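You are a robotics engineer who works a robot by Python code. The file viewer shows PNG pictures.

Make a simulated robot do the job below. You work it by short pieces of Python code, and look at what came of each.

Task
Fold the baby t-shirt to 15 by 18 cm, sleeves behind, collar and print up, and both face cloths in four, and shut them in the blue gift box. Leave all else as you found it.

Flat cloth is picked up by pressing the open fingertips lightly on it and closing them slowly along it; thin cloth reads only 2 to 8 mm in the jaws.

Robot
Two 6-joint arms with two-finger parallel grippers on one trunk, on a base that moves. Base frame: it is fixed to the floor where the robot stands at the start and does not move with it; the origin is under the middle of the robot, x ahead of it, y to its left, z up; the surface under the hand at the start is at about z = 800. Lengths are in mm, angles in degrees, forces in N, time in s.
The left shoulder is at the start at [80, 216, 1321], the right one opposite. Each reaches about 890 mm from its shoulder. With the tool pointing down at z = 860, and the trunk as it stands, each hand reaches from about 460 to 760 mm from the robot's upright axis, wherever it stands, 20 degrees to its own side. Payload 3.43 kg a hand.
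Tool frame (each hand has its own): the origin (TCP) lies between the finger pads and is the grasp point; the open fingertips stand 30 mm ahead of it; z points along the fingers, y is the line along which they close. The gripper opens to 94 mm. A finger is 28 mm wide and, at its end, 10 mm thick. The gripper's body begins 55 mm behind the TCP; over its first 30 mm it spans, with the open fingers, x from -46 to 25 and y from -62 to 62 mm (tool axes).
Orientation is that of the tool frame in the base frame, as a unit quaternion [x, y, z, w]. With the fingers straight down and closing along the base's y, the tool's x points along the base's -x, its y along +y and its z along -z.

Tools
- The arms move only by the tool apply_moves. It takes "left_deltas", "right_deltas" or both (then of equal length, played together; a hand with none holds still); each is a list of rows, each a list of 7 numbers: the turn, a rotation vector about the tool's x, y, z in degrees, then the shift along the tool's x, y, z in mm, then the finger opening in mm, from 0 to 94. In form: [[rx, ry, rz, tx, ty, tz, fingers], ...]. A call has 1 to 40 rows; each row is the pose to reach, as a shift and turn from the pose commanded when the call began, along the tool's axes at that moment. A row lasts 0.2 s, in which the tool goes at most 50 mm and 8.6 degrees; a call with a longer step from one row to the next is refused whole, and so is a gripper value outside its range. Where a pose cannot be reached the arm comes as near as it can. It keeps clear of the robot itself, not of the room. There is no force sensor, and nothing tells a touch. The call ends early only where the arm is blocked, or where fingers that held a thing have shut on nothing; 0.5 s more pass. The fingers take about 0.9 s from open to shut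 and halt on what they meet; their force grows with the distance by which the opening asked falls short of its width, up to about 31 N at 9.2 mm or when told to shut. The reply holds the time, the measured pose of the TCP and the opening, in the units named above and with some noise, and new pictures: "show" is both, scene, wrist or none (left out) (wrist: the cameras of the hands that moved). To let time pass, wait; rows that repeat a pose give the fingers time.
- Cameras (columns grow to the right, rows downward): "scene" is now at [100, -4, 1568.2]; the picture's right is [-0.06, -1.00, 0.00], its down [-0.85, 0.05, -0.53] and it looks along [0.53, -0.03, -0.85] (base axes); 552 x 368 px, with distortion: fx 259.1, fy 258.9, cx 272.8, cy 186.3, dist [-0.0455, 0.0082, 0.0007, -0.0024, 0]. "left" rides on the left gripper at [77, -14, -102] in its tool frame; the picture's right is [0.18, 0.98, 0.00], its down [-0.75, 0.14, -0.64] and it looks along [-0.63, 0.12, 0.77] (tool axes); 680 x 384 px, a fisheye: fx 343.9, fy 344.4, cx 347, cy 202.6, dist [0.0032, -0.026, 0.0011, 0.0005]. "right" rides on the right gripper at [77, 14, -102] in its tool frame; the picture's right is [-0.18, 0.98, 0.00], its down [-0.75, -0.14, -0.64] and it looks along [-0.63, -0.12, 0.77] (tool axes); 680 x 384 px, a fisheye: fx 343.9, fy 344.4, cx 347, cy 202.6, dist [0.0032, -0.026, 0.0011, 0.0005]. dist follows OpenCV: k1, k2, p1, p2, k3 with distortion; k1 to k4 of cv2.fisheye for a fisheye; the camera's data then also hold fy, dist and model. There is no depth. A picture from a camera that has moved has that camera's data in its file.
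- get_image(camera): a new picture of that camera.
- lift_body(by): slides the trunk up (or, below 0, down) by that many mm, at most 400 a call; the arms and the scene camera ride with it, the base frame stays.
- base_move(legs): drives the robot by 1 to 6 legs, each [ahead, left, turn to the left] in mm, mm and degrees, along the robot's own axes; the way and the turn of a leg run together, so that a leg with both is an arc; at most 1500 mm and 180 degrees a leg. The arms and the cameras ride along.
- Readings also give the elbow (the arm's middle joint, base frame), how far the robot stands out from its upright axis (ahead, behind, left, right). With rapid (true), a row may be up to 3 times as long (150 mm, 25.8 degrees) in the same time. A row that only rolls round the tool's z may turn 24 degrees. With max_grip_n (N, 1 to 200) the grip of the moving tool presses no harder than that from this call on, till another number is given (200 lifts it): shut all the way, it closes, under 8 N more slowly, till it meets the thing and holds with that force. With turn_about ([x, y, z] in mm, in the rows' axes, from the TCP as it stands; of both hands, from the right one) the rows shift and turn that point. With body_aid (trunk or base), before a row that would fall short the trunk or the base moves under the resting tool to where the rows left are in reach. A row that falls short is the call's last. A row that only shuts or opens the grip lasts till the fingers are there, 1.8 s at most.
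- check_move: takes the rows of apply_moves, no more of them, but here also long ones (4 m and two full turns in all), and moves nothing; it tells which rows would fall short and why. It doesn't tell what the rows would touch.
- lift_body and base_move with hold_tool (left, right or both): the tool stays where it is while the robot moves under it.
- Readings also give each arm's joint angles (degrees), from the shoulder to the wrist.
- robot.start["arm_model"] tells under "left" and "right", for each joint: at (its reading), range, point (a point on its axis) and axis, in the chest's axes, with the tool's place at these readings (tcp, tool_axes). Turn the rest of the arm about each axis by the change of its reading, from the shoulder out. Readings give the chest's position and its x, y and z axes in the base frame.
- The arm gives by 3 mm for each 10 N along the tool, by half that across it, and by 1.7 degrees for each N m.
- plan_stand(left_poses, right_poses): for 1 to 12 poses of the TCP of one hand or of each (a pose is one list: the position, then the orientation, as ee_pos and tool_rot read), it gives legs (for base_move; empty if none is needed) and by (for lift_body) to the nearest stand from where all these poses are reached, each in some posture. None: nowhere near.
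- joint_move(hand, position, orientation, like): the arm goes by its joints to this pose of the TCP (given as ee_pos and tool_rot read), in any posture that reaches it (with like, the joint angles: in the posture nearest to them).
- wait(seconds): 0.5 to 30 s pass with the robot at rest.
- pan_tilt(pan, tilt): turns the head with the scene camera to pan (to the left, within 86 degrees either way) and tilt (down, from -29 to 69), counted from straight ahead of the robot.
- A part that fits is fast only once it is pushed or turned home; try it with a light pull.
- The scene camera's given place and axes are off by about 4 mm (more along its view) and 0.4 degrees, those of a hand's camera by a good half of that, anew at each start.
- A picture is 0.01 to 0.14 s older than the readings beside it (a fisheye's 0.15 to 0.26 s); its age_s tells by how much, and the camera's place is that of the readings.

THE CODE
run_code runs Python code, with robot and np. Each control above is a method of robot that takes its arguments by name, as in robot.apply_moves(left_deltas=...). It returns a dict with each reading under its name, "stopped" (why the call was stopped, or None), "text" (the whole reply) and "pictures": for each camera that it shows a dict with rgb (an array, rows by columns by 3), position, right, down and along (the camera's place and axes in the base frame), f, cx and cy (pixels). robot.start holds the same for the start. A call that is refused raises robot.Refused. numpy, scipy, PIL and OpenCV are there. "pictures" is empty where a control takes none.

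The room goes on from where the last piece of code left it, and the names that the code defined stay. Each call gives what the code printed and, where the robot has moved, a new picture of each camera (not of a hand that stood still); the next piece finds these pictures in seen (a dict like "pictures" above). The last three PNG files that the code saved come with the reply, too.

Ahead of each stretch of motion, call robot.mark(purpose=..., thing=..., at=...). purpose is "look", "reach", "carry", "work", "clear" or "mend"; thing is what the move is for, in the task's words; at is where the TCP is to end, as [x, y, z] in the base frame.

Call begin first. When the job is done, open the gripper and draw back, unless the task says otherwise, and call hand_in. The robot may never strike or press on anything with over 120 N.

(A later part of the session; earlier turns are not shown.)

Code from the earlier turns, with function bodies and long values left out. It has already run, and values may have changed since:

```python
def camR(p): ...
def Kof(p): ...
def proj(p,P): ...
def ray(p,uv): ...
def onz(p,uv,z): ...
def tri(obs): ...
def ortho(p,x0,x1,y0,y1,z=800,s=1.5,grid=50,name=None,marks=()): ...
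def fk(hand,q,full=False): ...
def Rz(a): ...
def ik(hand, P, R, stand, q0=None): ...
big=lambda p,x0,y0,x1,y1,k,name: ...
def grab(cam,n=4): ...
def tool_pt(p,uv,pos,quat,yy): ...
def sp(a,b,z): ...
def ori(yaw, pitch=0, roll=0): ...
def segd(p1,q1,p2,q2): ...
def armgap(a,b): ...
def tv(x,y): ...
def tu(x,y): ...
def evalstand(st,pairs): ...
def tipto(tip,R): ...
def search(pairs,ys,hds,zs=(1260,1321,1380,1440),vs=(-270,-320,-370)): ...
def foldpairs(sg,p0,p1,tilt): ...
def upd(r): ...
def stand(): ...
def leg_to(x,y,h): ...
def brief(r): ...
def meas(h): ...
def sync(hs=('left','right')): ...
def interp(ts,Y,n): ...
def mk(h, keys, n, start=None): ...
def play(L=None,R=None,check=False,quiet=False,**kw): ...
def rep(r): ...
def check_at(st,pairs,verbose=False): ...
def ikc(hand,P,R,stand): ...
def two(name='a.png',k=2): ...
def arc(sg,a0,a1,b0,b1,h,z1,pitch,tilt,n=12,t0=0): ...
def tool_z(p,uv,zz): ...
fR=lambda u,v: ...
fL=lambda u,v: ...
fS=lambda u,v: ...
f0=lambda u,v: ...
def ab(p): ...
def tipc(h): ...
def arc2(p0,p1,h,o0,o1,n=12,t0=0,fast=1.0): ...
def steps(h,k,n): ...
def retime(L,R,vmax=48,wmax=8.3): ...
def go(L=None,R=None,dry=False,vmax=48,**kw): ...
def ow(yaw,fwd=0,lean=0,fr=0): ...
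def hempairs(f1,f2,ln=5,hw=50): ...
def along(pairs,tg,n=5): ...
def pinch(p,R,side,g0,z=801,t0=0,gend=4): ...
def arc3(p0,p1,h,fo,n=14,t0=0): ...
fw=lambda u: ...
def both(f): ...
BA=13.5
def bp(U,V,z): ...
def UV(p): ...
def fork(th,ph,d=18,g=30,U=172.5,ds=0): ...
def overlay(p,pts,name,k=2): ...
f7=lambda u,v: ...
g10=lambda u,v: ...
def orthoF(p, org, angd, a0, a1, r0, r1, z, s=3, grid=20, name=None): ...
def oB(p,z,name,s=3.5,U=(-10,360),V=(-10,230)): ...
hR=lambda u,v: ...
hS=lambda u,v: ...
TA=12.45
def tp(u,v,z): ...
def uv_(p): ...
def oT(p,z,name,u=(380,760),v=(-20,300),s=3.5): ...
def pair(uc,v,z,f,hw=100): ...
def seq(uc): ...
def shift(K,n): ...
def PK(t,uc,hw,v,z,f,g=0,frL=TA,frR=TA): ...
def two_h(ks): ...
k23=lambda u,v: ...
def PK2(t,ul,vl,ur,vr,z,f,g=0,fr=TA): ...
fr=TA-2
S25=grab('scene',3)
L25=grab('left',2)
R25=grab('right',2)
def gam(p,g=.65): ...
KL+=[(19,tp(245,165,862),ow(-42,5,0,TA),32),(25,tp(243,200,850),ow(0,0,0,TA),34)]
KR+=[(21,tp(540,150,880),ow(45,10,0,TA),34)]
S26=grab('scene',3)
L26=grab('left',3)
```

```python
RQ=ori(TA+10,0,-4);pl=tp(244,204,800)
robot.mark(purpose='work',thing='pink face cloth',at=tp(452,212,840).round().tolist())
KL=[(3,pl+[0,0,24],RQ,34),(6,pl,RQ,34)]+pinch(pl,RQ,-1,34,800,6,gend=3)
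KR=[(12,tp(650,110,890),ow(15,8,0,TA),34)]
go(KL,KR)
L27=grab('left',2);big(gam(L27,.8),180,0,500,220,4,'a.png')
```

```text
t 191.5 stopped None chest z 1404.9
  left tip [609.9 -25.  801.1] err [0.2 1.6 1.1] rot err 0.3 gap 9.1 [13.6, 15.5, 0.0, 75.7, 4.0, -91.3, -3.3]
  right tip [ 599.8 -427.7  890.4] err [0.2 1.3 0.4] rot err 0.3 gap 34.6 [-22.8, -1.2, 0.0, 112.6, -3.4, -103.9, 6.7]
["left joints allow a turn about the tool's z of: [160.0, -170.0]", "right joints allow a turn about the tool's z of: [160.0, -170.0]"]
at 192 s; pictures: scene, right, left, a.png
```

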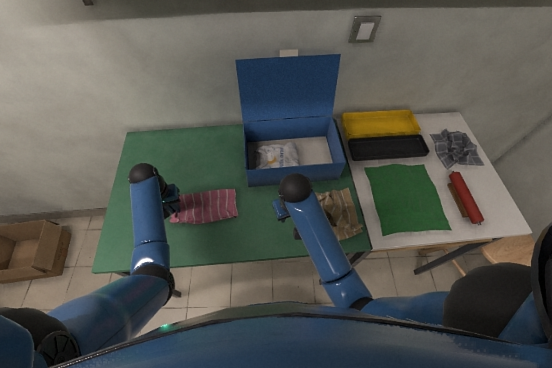

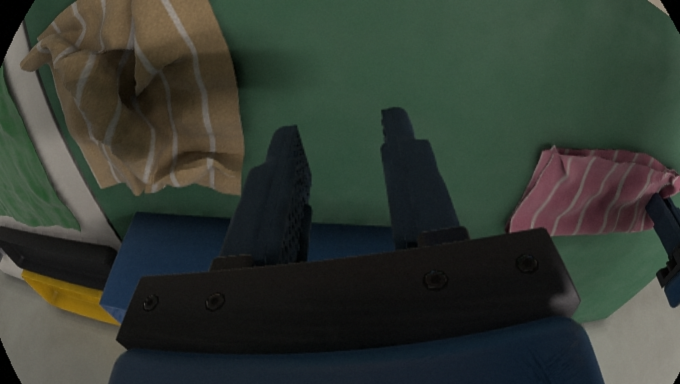

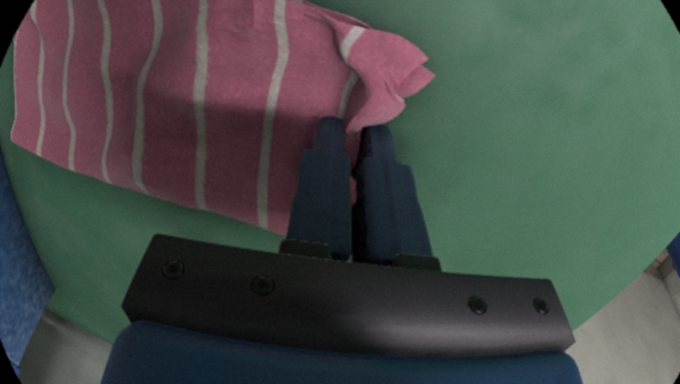

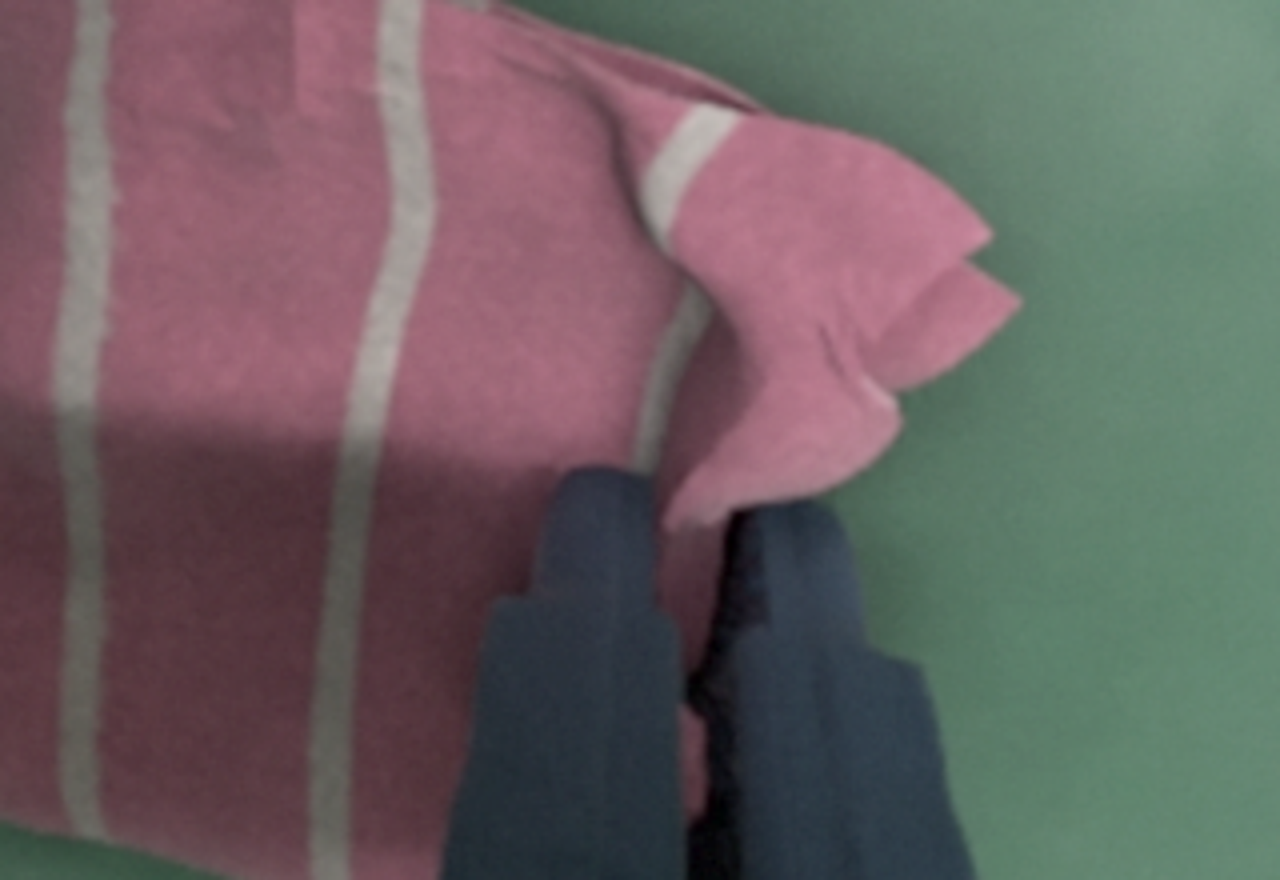

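```python
p0=tipc('left');print(uv_(p0))
KL=arc3(p0,tp(448,212,815),88,lambda u:ori(TA+10-7*u,0,-4+44*u),15)
go(KL,None,dry=True);go(KL,None)
L28=grab('left',2);S28=grab('scene',2);R28=grab('right',2)
oT(L28,808,'a.png',u=(300,520),v=(100,330),s=4);oT(S28,808,'b.png',u=(300,520),v=(100,330),s=4);big(gam(R28,.8),480,100,680,280,6,'c.png')
```

```text
[259.3 206.7]
left max step 25.2 3.9 margins [22, 19, 16, 13, 10, 7, 5, 5, 5, 6, 8, 10, 13, 16, 10]
gap [283, 276, 265, 250, 230, 206, 178, 149, 120, 94, 72, 54, 41, 32, 27]
every row is in reach
t 195.0 stopped None chest z 1404.9
  left tip [ 656.2 -209.3  814.6] err [ 0.6  0.5 -0.4] rot err 0.3 gap 9.3 [-28.9, 32.2, 0.0, 41.8, -33.5, -96.6, 35.0]
  right tip [ 600.2 -427.8  890.1] err [0.6 1.2 0.1] rot err 0.3 gap 34.6 [-22.8, -1.2, 0.0, 112.6, -3.5, -103.9, 6.7]
["left joints allow a turn about the tool's z of: [200.0, -130.0]"]
at 195 s; pictures: scene, left, a.png, b.png, c.png
```

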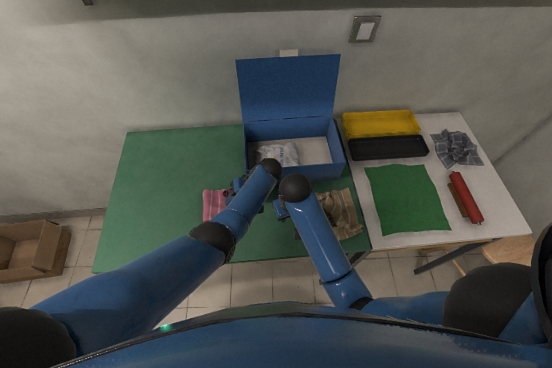

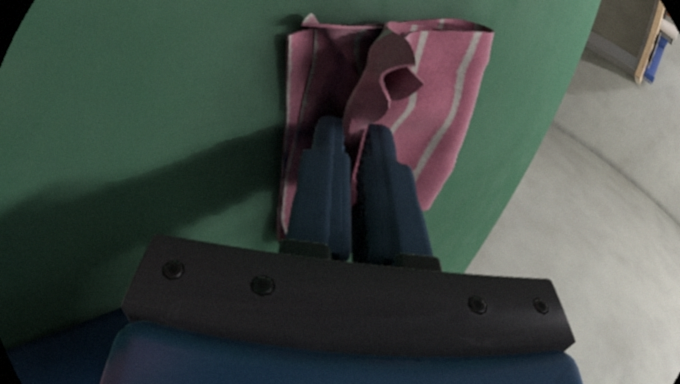

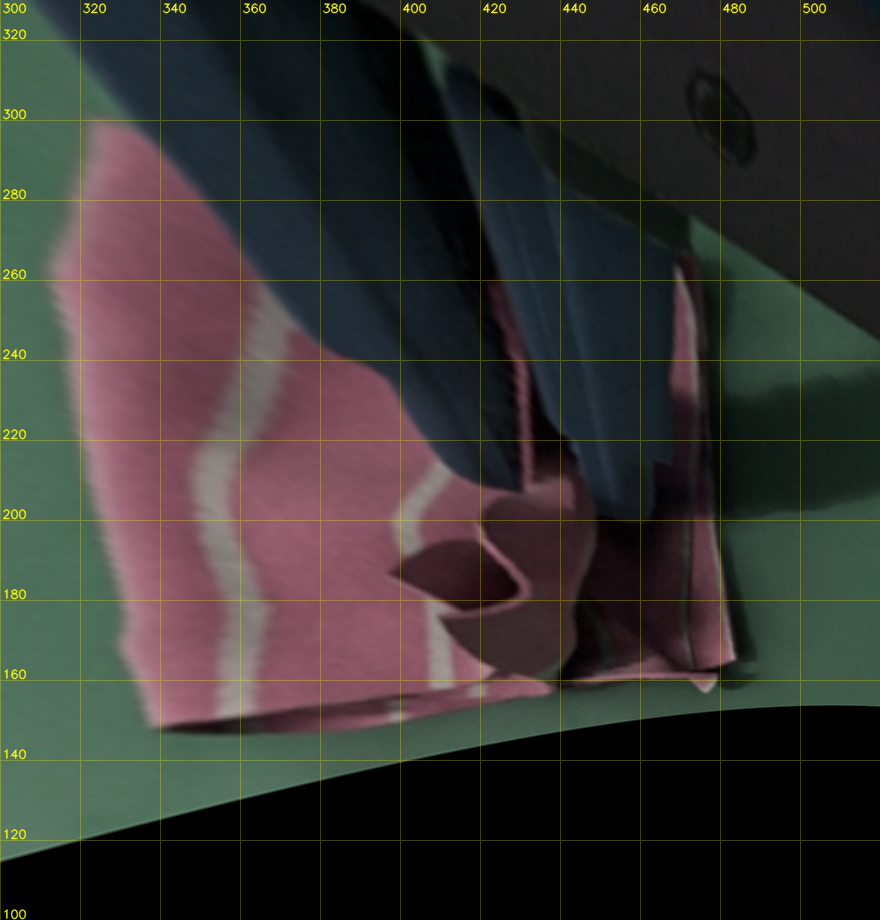

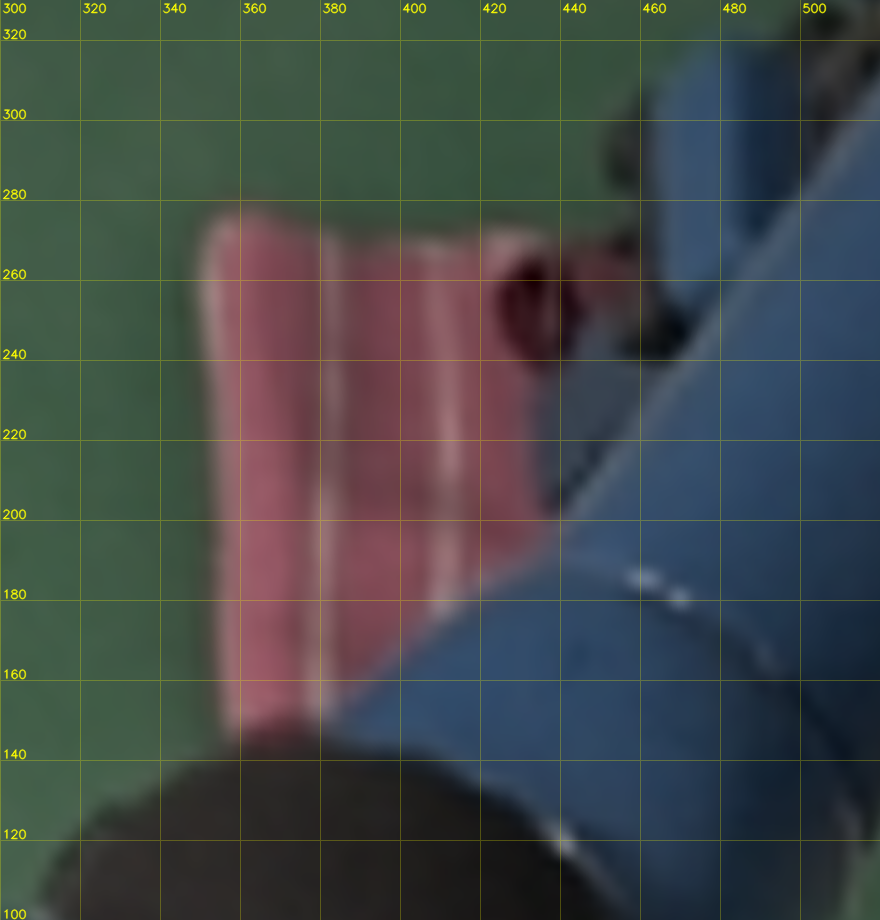

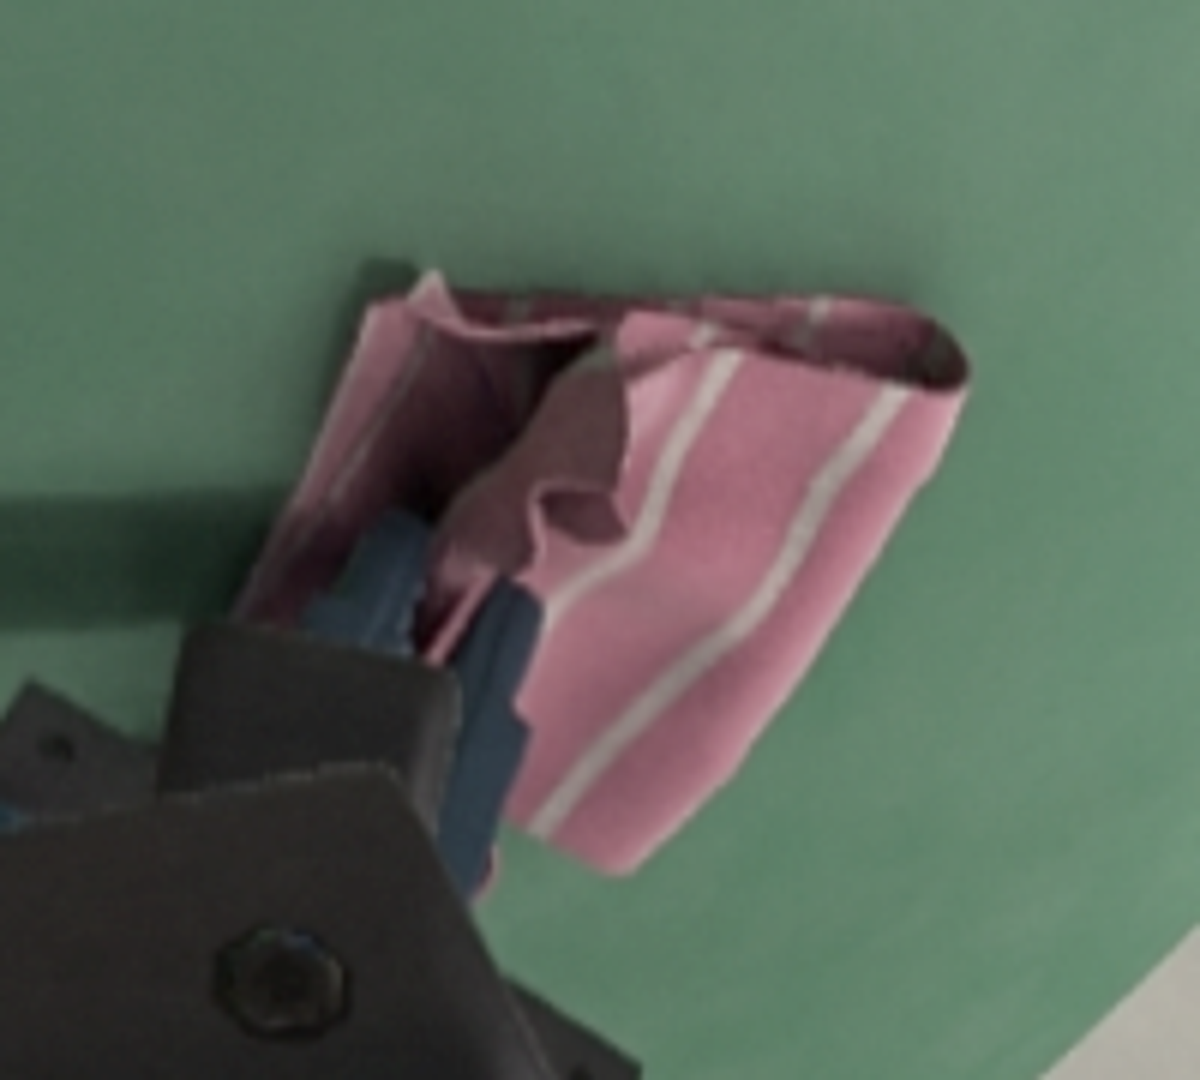

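```python
robot.mark(purpose='clear',thing='pink face cloth',at=tp(400,185,900).round().tolist())
KL=[(2,tp(452,212,819),ori(TA+3,0,32),26),(5,tp(466,211,817),ori(TA+3,0,14),32),(9,tp(497,208,813),ori(TA+3,0,2),32),(11,tp(500,205,840),ori(TA+3,2,0),32),(16,tp(410,175,875),ori(TA+3,4,0),50)]
go(KL,None)
L29=grab('left',3);S29=grab('scene',2);R29=grab('right',2)
oT(L29,810,'a.png',u=(300,520),v=(100,330),s=4);oT(S29,810,'b.png',u=(300,520),v=(100,330),s=4);big(gam(R29,.8),480,100,680,280,6,'c.png')
```

```text
t 198.6 stopped None chest z 1404.9
  left tip [ 611.2 -179.2  874.2] err [-0.1  1.5 -0.8] rot err 0.5 gap 50.1 [-8.7, 7.6, 0.0, 99.5, -0.6, -103.5, 11.7]
  right tip [ 600.1 -427.7  890.2] err [0.5 1.3 0.2] rot err 0.3 gap 34.6 [-22.8, -1.2, 0.0, 112.6, -3.4, -103.9, 6.7]
["left joints allow a turn about the tool's z of: [180.0, -160.0]"]
at 199 s; pictures: scene, left, a.png, b.png, c.png
```

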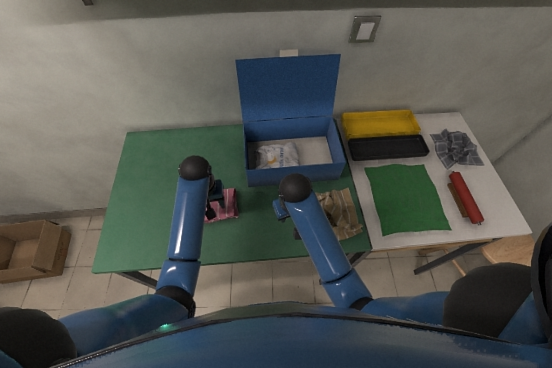

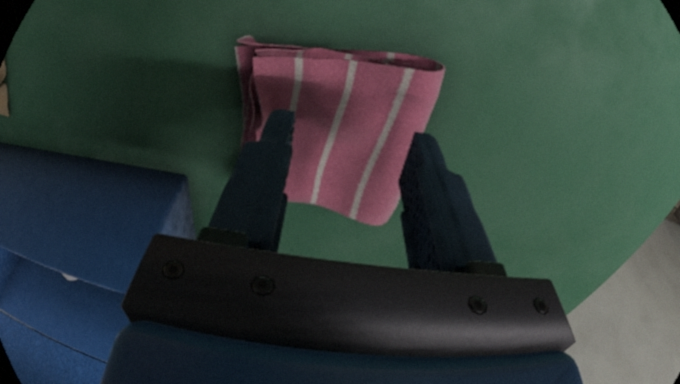

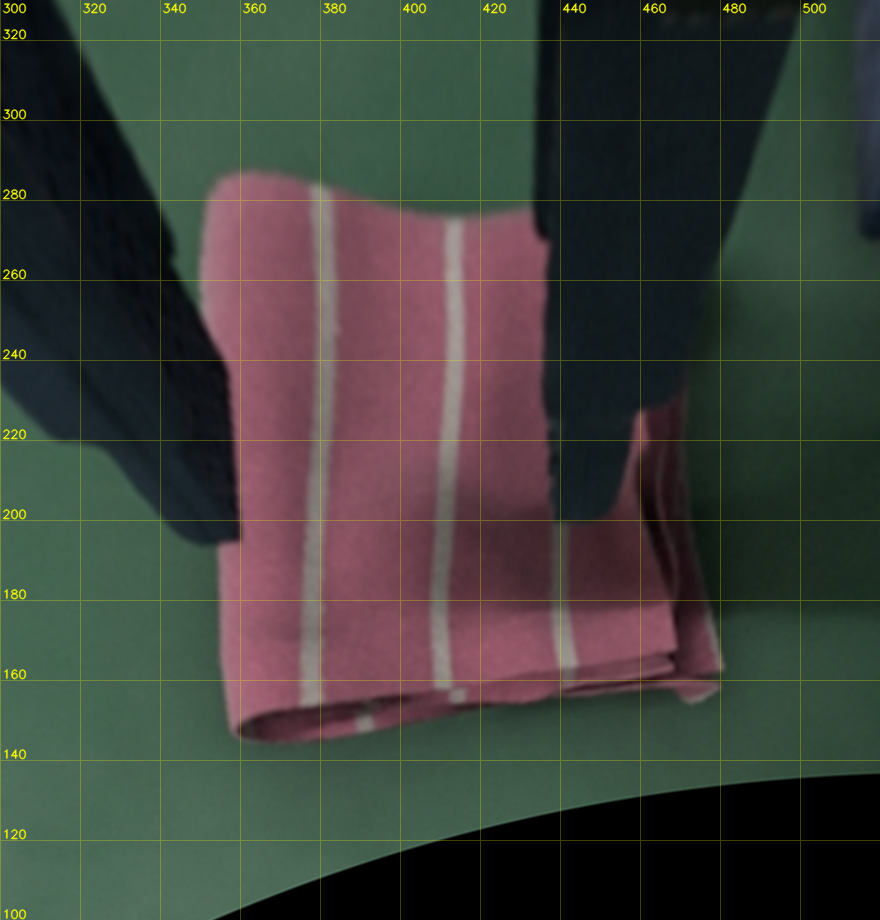

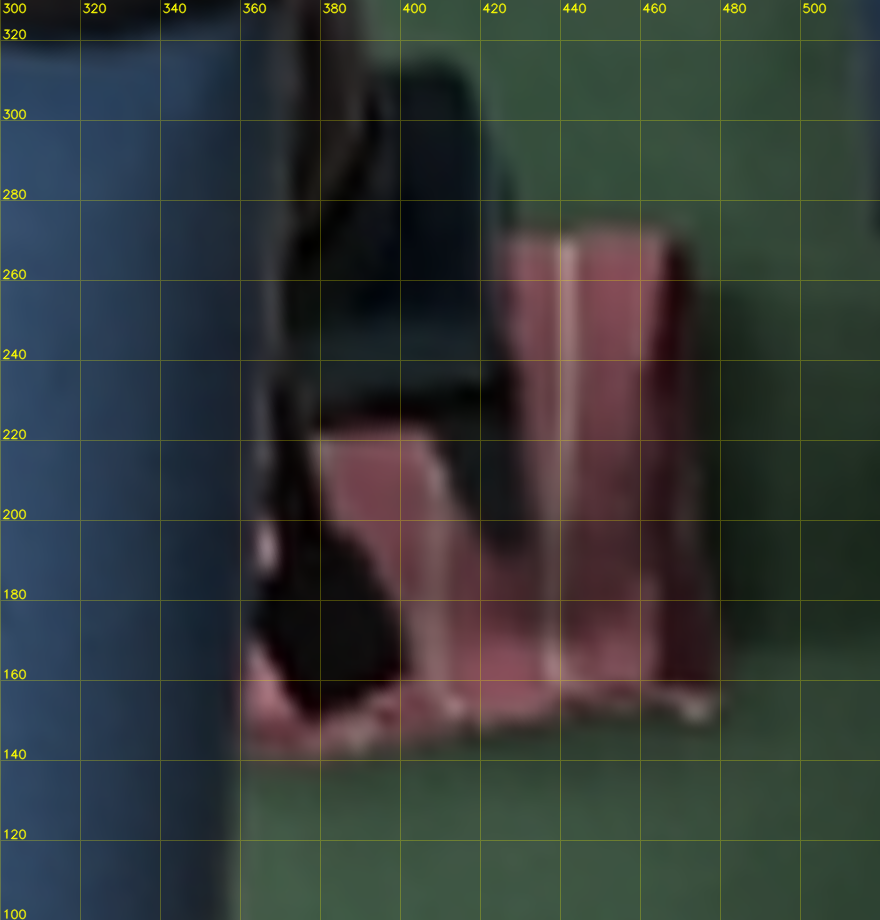

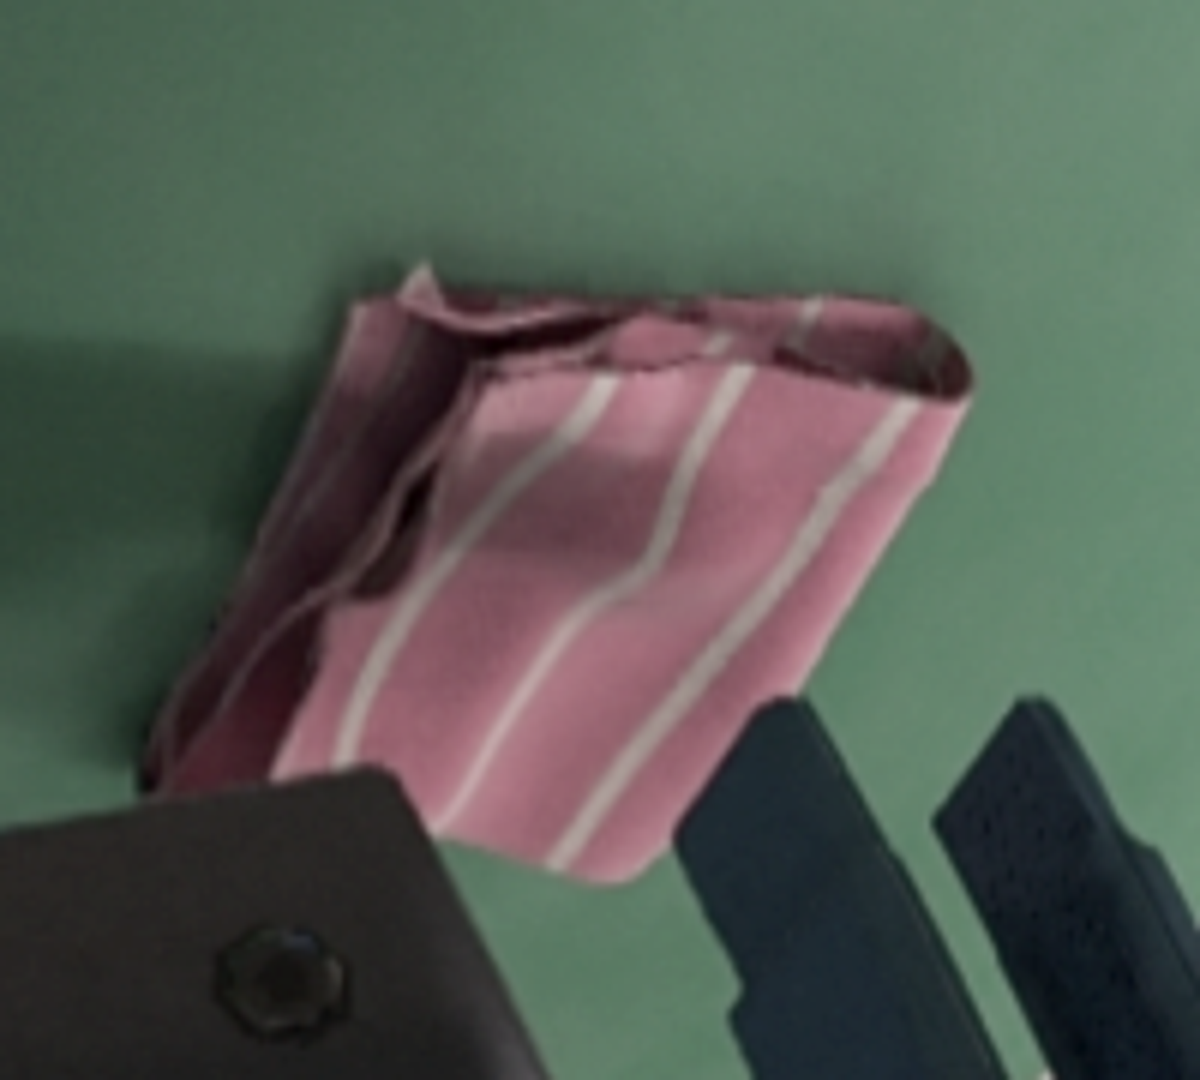

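```python
c=stand()
for z in (1405,):
    print([(U,V,zz,p,ro,round(float(ikc('right',*tipto(bp(U,V,zz),ori(BA,p,ro)),(*c[:3],z))[1]),1)) for U,V,zz,p,ro in [(-60,-60,1000,20,0),(60,0,1055,22,0),(200,90,1065,14,-10),(315,135,1065,8,-20),(315,135,1065,12,-20)]])
for z in (1270,1250):
    print([(U,V,zz,p,ro,round(float(ikc('right',*tipto(bp(U,V,zz),ori(BA,p,ro)),(*c[:3],z))[1]),1)) for U,V,zz,p,ro in [(300,135,880,7,-26),(245,135,820,6,-28),(205,135,818,5,-2),(230,100,950,14,0)]])
robot.mark(purpose='reach',thing='pink face cloth',at=tp(456,212,833).round().tolist())
RG=ori(TA+3,0,6)
KL=[(5,tp(330,175,915),ori(TA,12,0),50),(12,tp(290,200,1000),ori(TA,26,0),50)]
KR=[(3,tp(640,115,888),ow(14,8,0,TA),36),(14,tp(457,205,855),RG,46)]
go(KL,KR,dry=True);go(KL,KR)
R30=grab('right',3);oT(R30,805,'a.png',u=(330,540),v=(120,300),s=5)
```

```text
[(-60, -60, 1000, 20, 0, 11.5), (60, 0, 1055, 22, 0, 6.3), (200, 90, 1065, 14, -10, 6.9), (315, 135, 1065, 8, -20, 14.2), (315, 135, 1065, 12, -20, 15.5)]
[(300, 135, 880, 7, -26, 16.1), (245, 135, 820, 6, -28, -1.3), (205, 135, 818, 5, -2, 6.6), (230, 100, 950, 14, 0, 5.4)]
[(300, 135, 880, 7, -26, 18.6), (245, 135, 820, 6, -28, 3.8), (205, 135, 818, 5, -2, 9.7), (230, 100, 950, 14, 0, 2.9)]
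left max step 23.6 2.7 margins [11, 11, 11, 12, 12, 12, 12, 12, 12, 12, 13, 13, 13, 13]
right max step 26.6 2.0 margins [11, 11, 11, 11, 12, 12, 13, 15, 16, 18, 21, 22, 22, 21]
gap [170, 182, 197, 207, 207, 198, 185, 171, 157, 144, 132, 122, 115, 113]
every row is in reach
t 202.0 stopped None chest z 1404.9
  left tip [609.5 -56.4 999.5] err [-0.3  1.7 -0.5] rot err 0.1 gap 50.1 [10.2, 4.1, 0.0, 123.5, 4.6, -102.1, -8.3]
  right tip [ 650.8 -218.7  855. ] err [ 0.1  1.3 -0. ] rot err 0.2 gap 46.1 [-34.1, 30.1, 0.0, 62.8, 5.2, -89.7, 31.1]
["left joints allow a turn about the tool's z of: [160.0, -180.0]", "right joints allow a turn about the tool's z of: [140.0, -200.0]"]
at 202 s; pictures: scene, right, left, a.png
```

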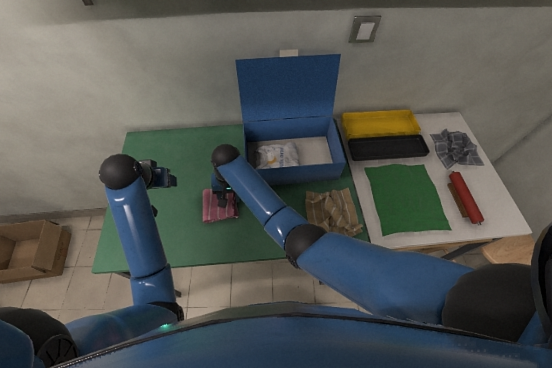

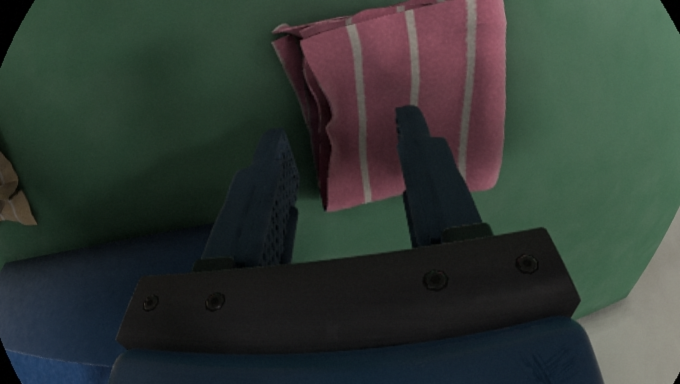

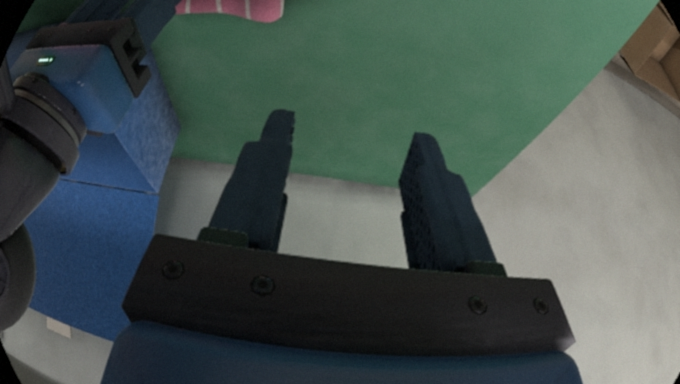

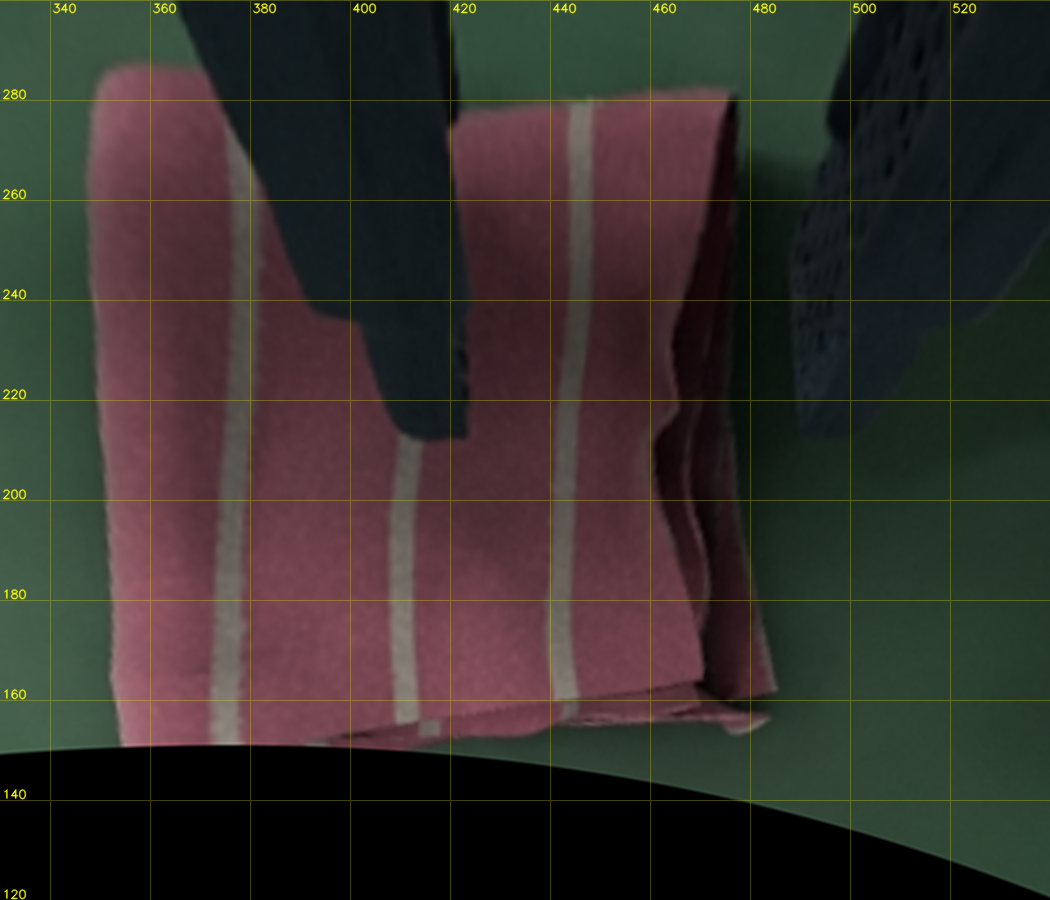

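```python
pr_=tp(457,211,801.5)
K=pinch(pr_,RG,1,46,801.5,6,gend=8)
K=[(k[0],k[1]+[0,0,1.5*i/3],k[2],k[3]) for i,k in enumerate(K)]
KR=[(3,pr_+[0,0,28],RG,46),(6,pr_,RG,46)]+K
e=K[-1][1];robot.mark(purpose='carry',thing='pink face cloth',at=bp(232,135,846).round().tolist())
KR+=[(17,tp(428,211,850),ori(TA+3,0,3),0),(22,tp(415,211,925),ori(TA+3,7,0),0)]
go(None,KR)
R31=grab('right',2);S31=grab('scene',2);L31=grab('left',2);big(gam(R31,.8),180,0,520,260,4,'a.png');big(gam(S31,.8),180,150,270,235,10,'b.png')
```

```text
t 207.6 stopped None chest z 1404.9
  left tip [609.5 -56.3 999.4] err [-0.3  1.8 -0.6] rot err 0.1 gap 50.1 [10.2, 4.1, 0.0, 123.5, 4.6, -102.1, -8.3]
  right tip [ 648.4 -176.7  925.5] err [0.9 1.  0.5] rot err 0.1 gap 5.0 [-41.0, 34.4, 0.0, 67.9, -4.3, -96.8, 37.2]
["right joints allow a turn about the tool's z of: [130.0, -210.0]"]
at 209 s; pictures: scene, right, a.png, b.png
```

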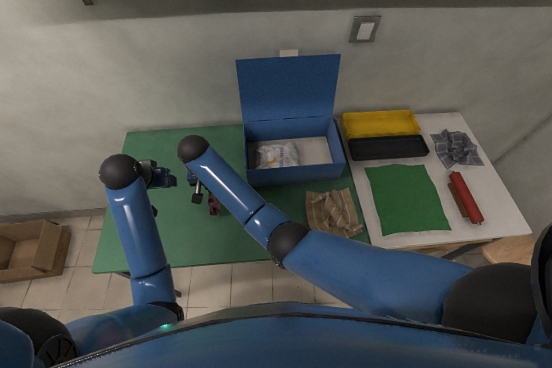

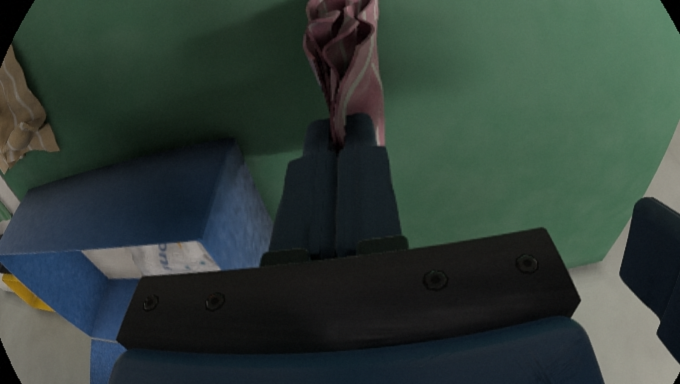

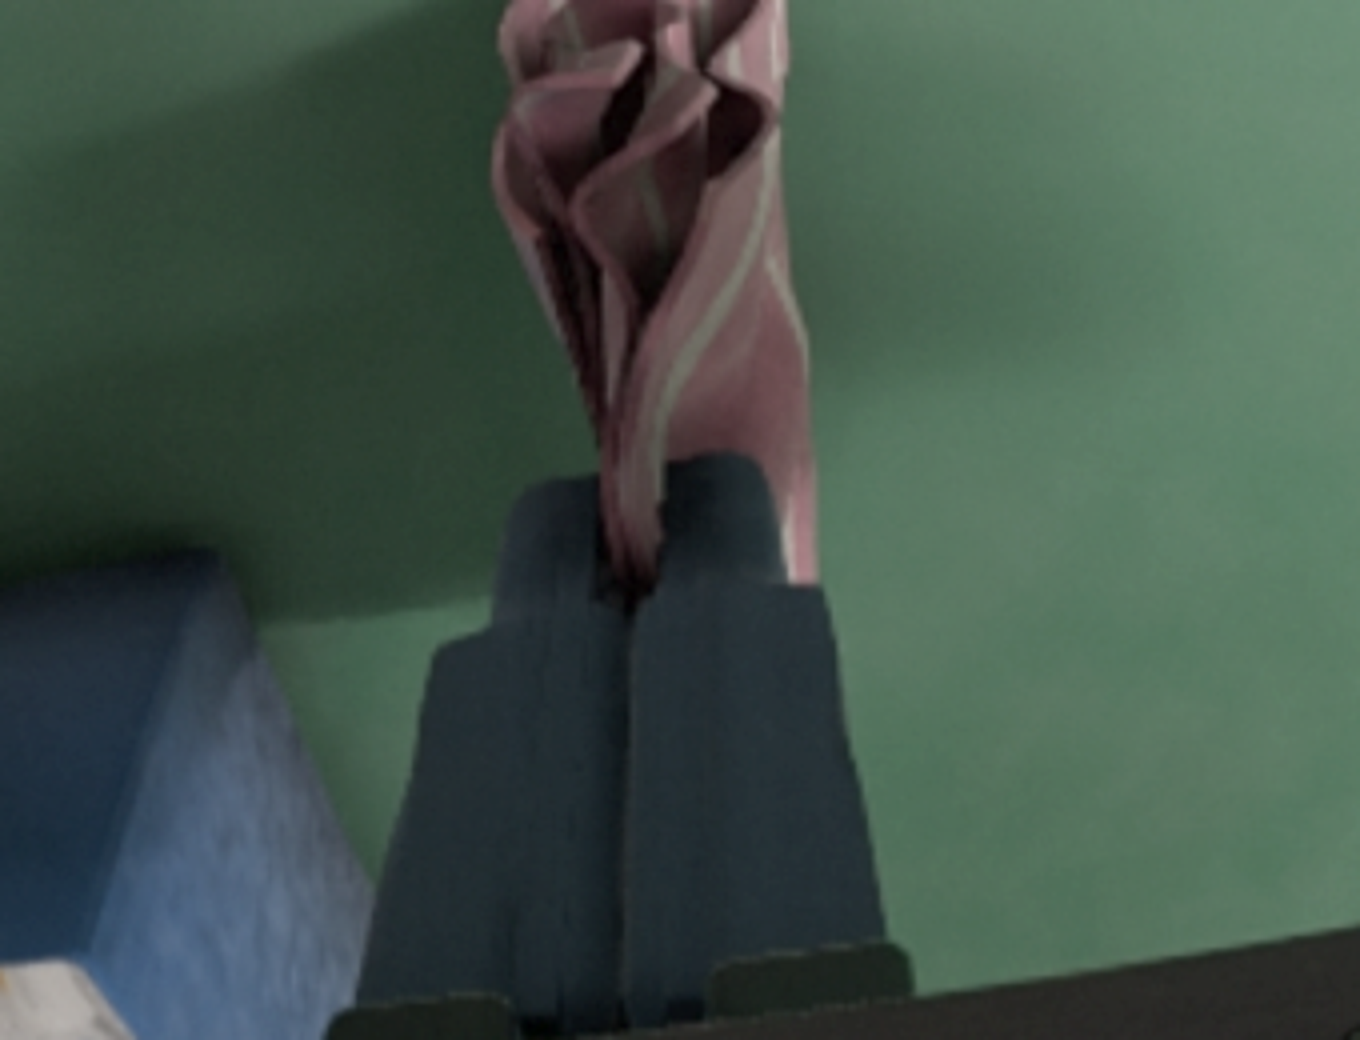

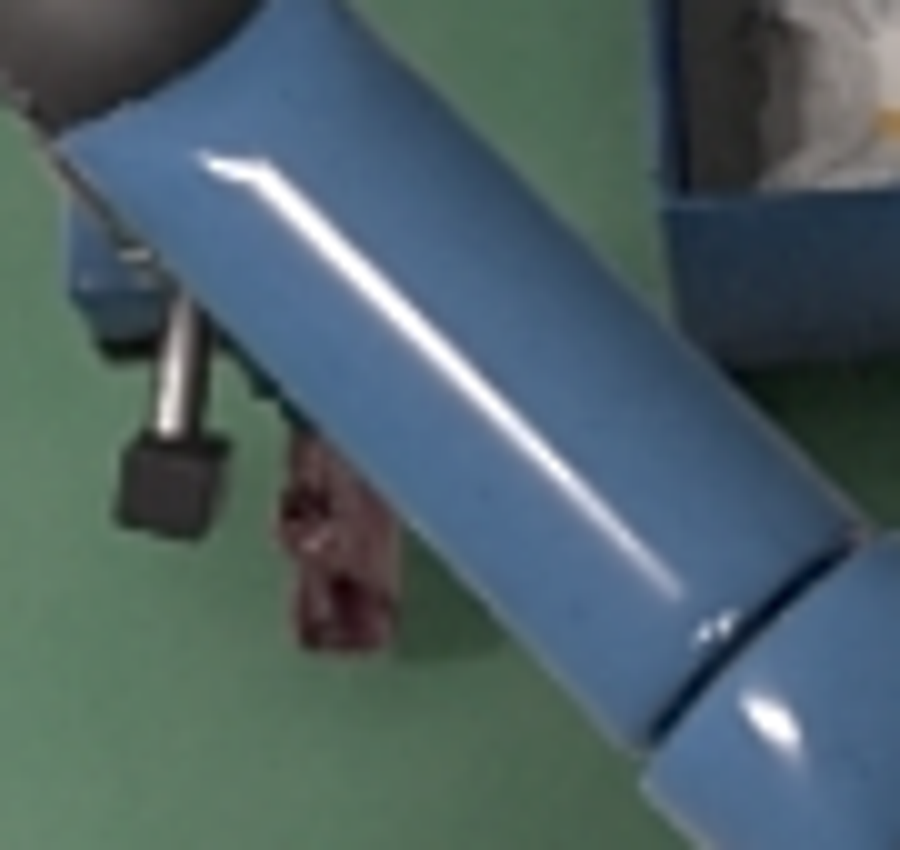

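```python
KR=[(6,bp(-85,-50,1030),ori(BA,17,0),0),(11,bp(50,15,1062),ori(BA,17,-3),0),(16,bp(200,90,1068),ori(BA,12,-11),0),(22,bp(312,133,1068),ori(BA,7,-22),0)]
go(None,KR)
upd(robot.lift_body(by=-150));sync();print(stand(),UV(tipc('right')),tipc('left'))
R32=grab('right',2);S32=grab('scene',2);big(gam(S32,.8),235,100,375,215,8,'b.png')
```

```text
t 213.8 stopped None chest z 1404.9
  left tip [609.6 -56.4 999.4] err [-0.2  1.7 -0.6] rot err 0.1 gap 50.1 [10.2, 4.1, 0.0, 123.5, 4.6, -102.1, -8.3]
  right tip [ 936.9 -539.6 1068. ] err [0.7 0.8 0. ] rot err 0.2 gap 5.0 [-3.3, 52.3, 0.0, 57.3, -22.7, -102.1, -5.3]
["right joints allow a turn about the tool's z of: [170.0, -160.0]"]
(164.9, -436.8, 12.3, 1255.3) [311.  133.4 919.1] [610.0102922  -56.20055464 850.31742193]
at 216 s; pictures: scene, right, left, b.png
```

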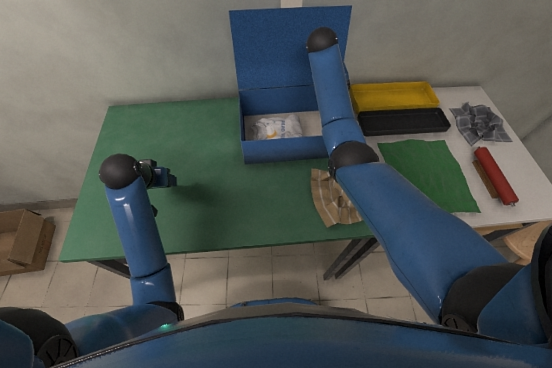

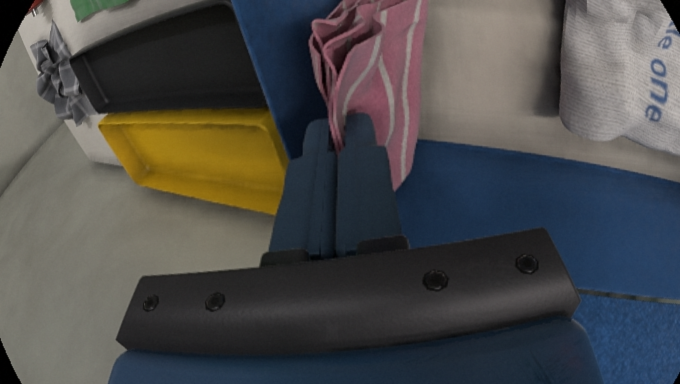

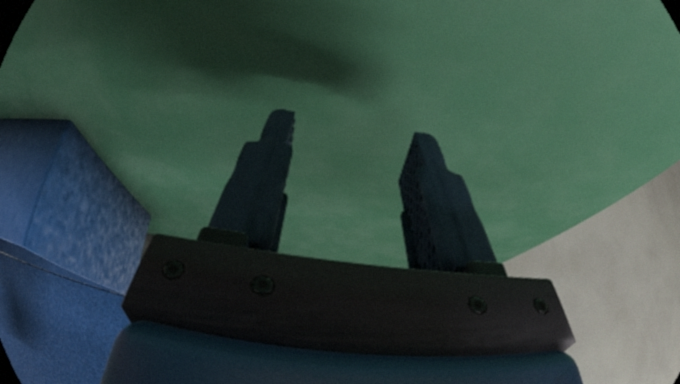

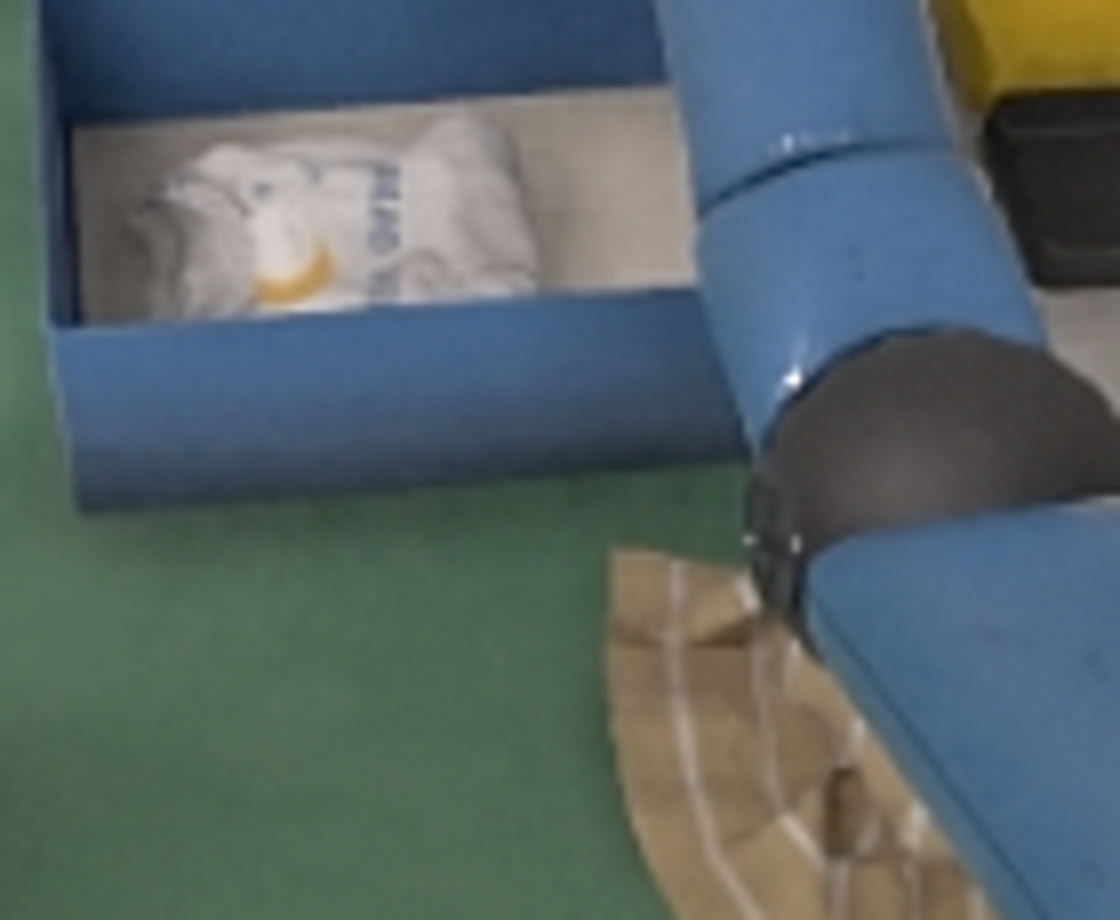

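```python
KR=[(3,bp(318,133,897),ori(BA,6,-25),0),(6,bp(304,133,872),ori(BA,6,-28),0),(9,bp(278,133,843),ori(BA,6,-28),0),(13,bp(250,133,819),ori(BA,6,-28),0)]
go(None,KR)
R33=grab('right',2);oB(R33,810,'a.png',s=5,U=(150,360))
```

```text
t 219.1 stopped None chest z 1255.3
  left tip [610.  -56.3 849.7] err [ 0.  -0.1 -0.6] rot err 0.0 gap 50.1 [10.2, 4.2, 0.0, 123.4, 4.6, -102.1, -8.3]
  right tip [ 921.2 -480.2  818.4] err [-0.4 -0.1 -0.6] rot err 0.2 gap 5.1 [-10.9, 54.4, 0.0, 33.3, -28.6, -86.6, 9.6]
["right joints allow a turn about the tool's z of: [160.0, -180.0]"]
at 219 s; pictures: scene, right, a.png
```

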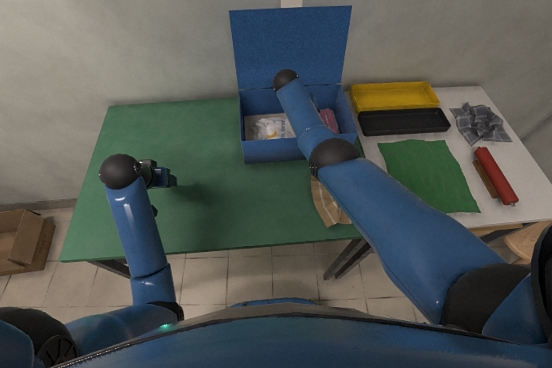

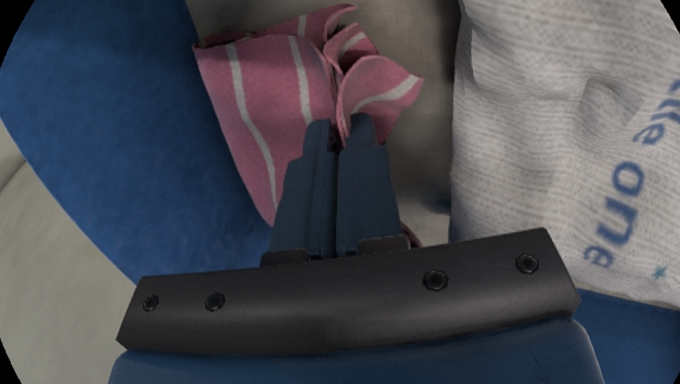

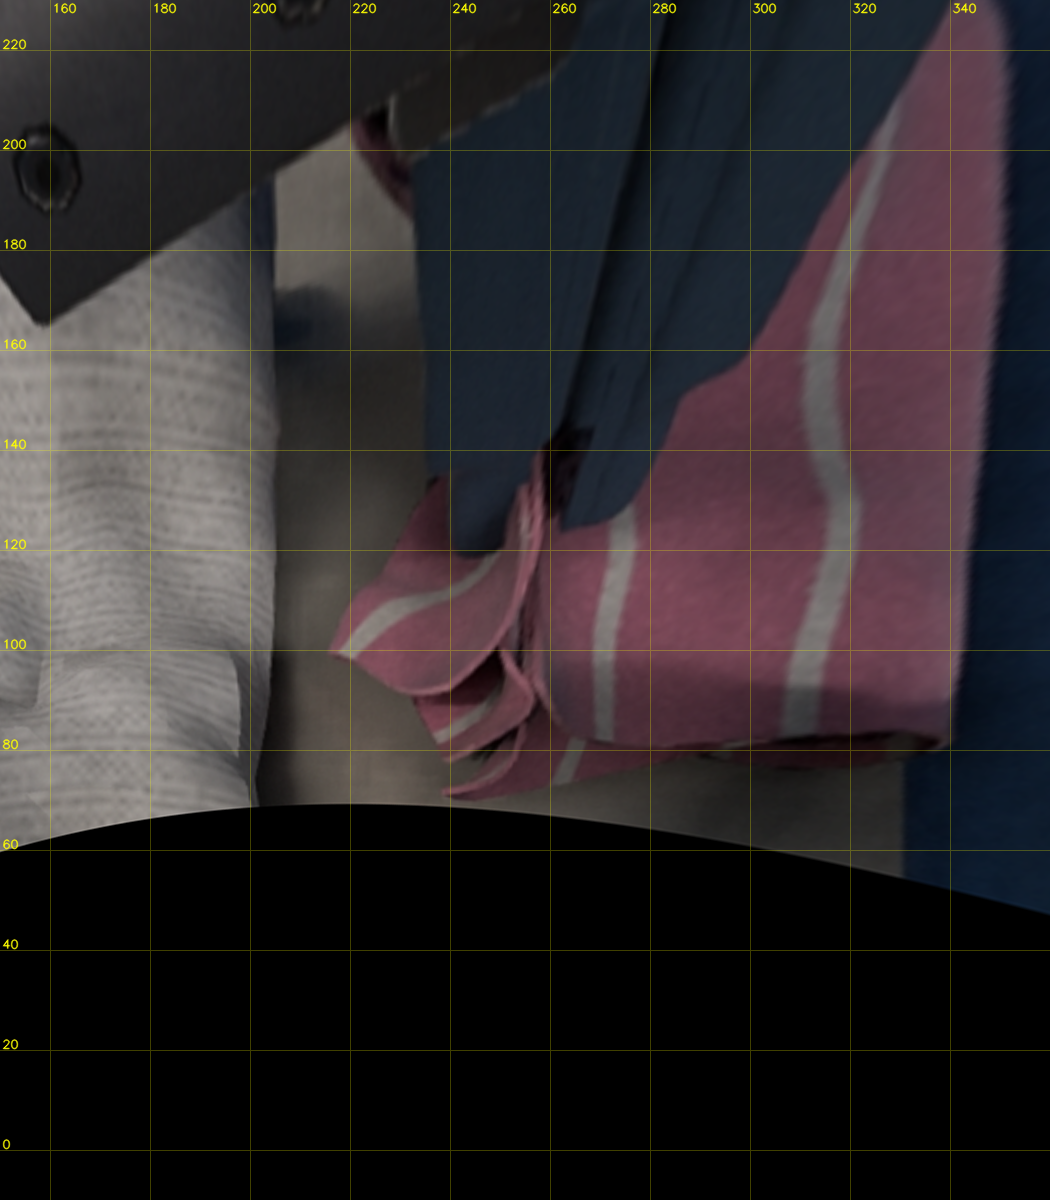

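```python
robot.mark(purpose='clear',thing='pink face cloth',at=bp(260,70,965).round().tolist())
KR=[(2,bp(246,133,822),ori(BA,6,-22),24),(4,bp(236,133,821),ori(BA,5,-8),26),(6,bp(224,133,826),ori(BA,5,4),26),(8,bp(214,133,845),ori(BA,6,4),26),(12,bp(235,115,910),ori(BA,11,0),40),(16,bp(262,75,940),ori(BA,16,0),70)]
go(None,KR,dry=True);go(None,KR)
R34=grab('right',3);S34=grab('scene',2);oB(R34,812,'a.png',s=4);big(gam(R34,.8),130,0,600,200,3,'b.png')
```

```text
right max step 20.0 7.6 margins [5, 7, 9, 10, 11, 11, 13, 16, 18, 14, 11, 9, 7, 4, 3, 2]
gap [320, 321, 323, 325, 326, 327, 327, 327, 327, 327, 327, 327, 327, 327, 327, 327]
every row is in reach
t 222.7 stopped None chest z 1255.2
  left tip [610.1 -56.3 849.6] err [ 0.1 -0.1 -0.7] rot err 0.0 gap 50.1 [10.2, 4.2, 0.0, 123.4, 4.6, -102.1, -8.3]
  right tip [ 868.  -505.2  939. ] err [-0.1  0.1 -1. ] rot err 0.1 gap 70.1 [0.5, 38.5, 0.0, 90.3, 0.5, -112.8, -1.2]
["right joints allow a turn about the tool's z of: [170.0, -170.0]"]
at 223 s; pictures: scene, right, a.png, b.png
```

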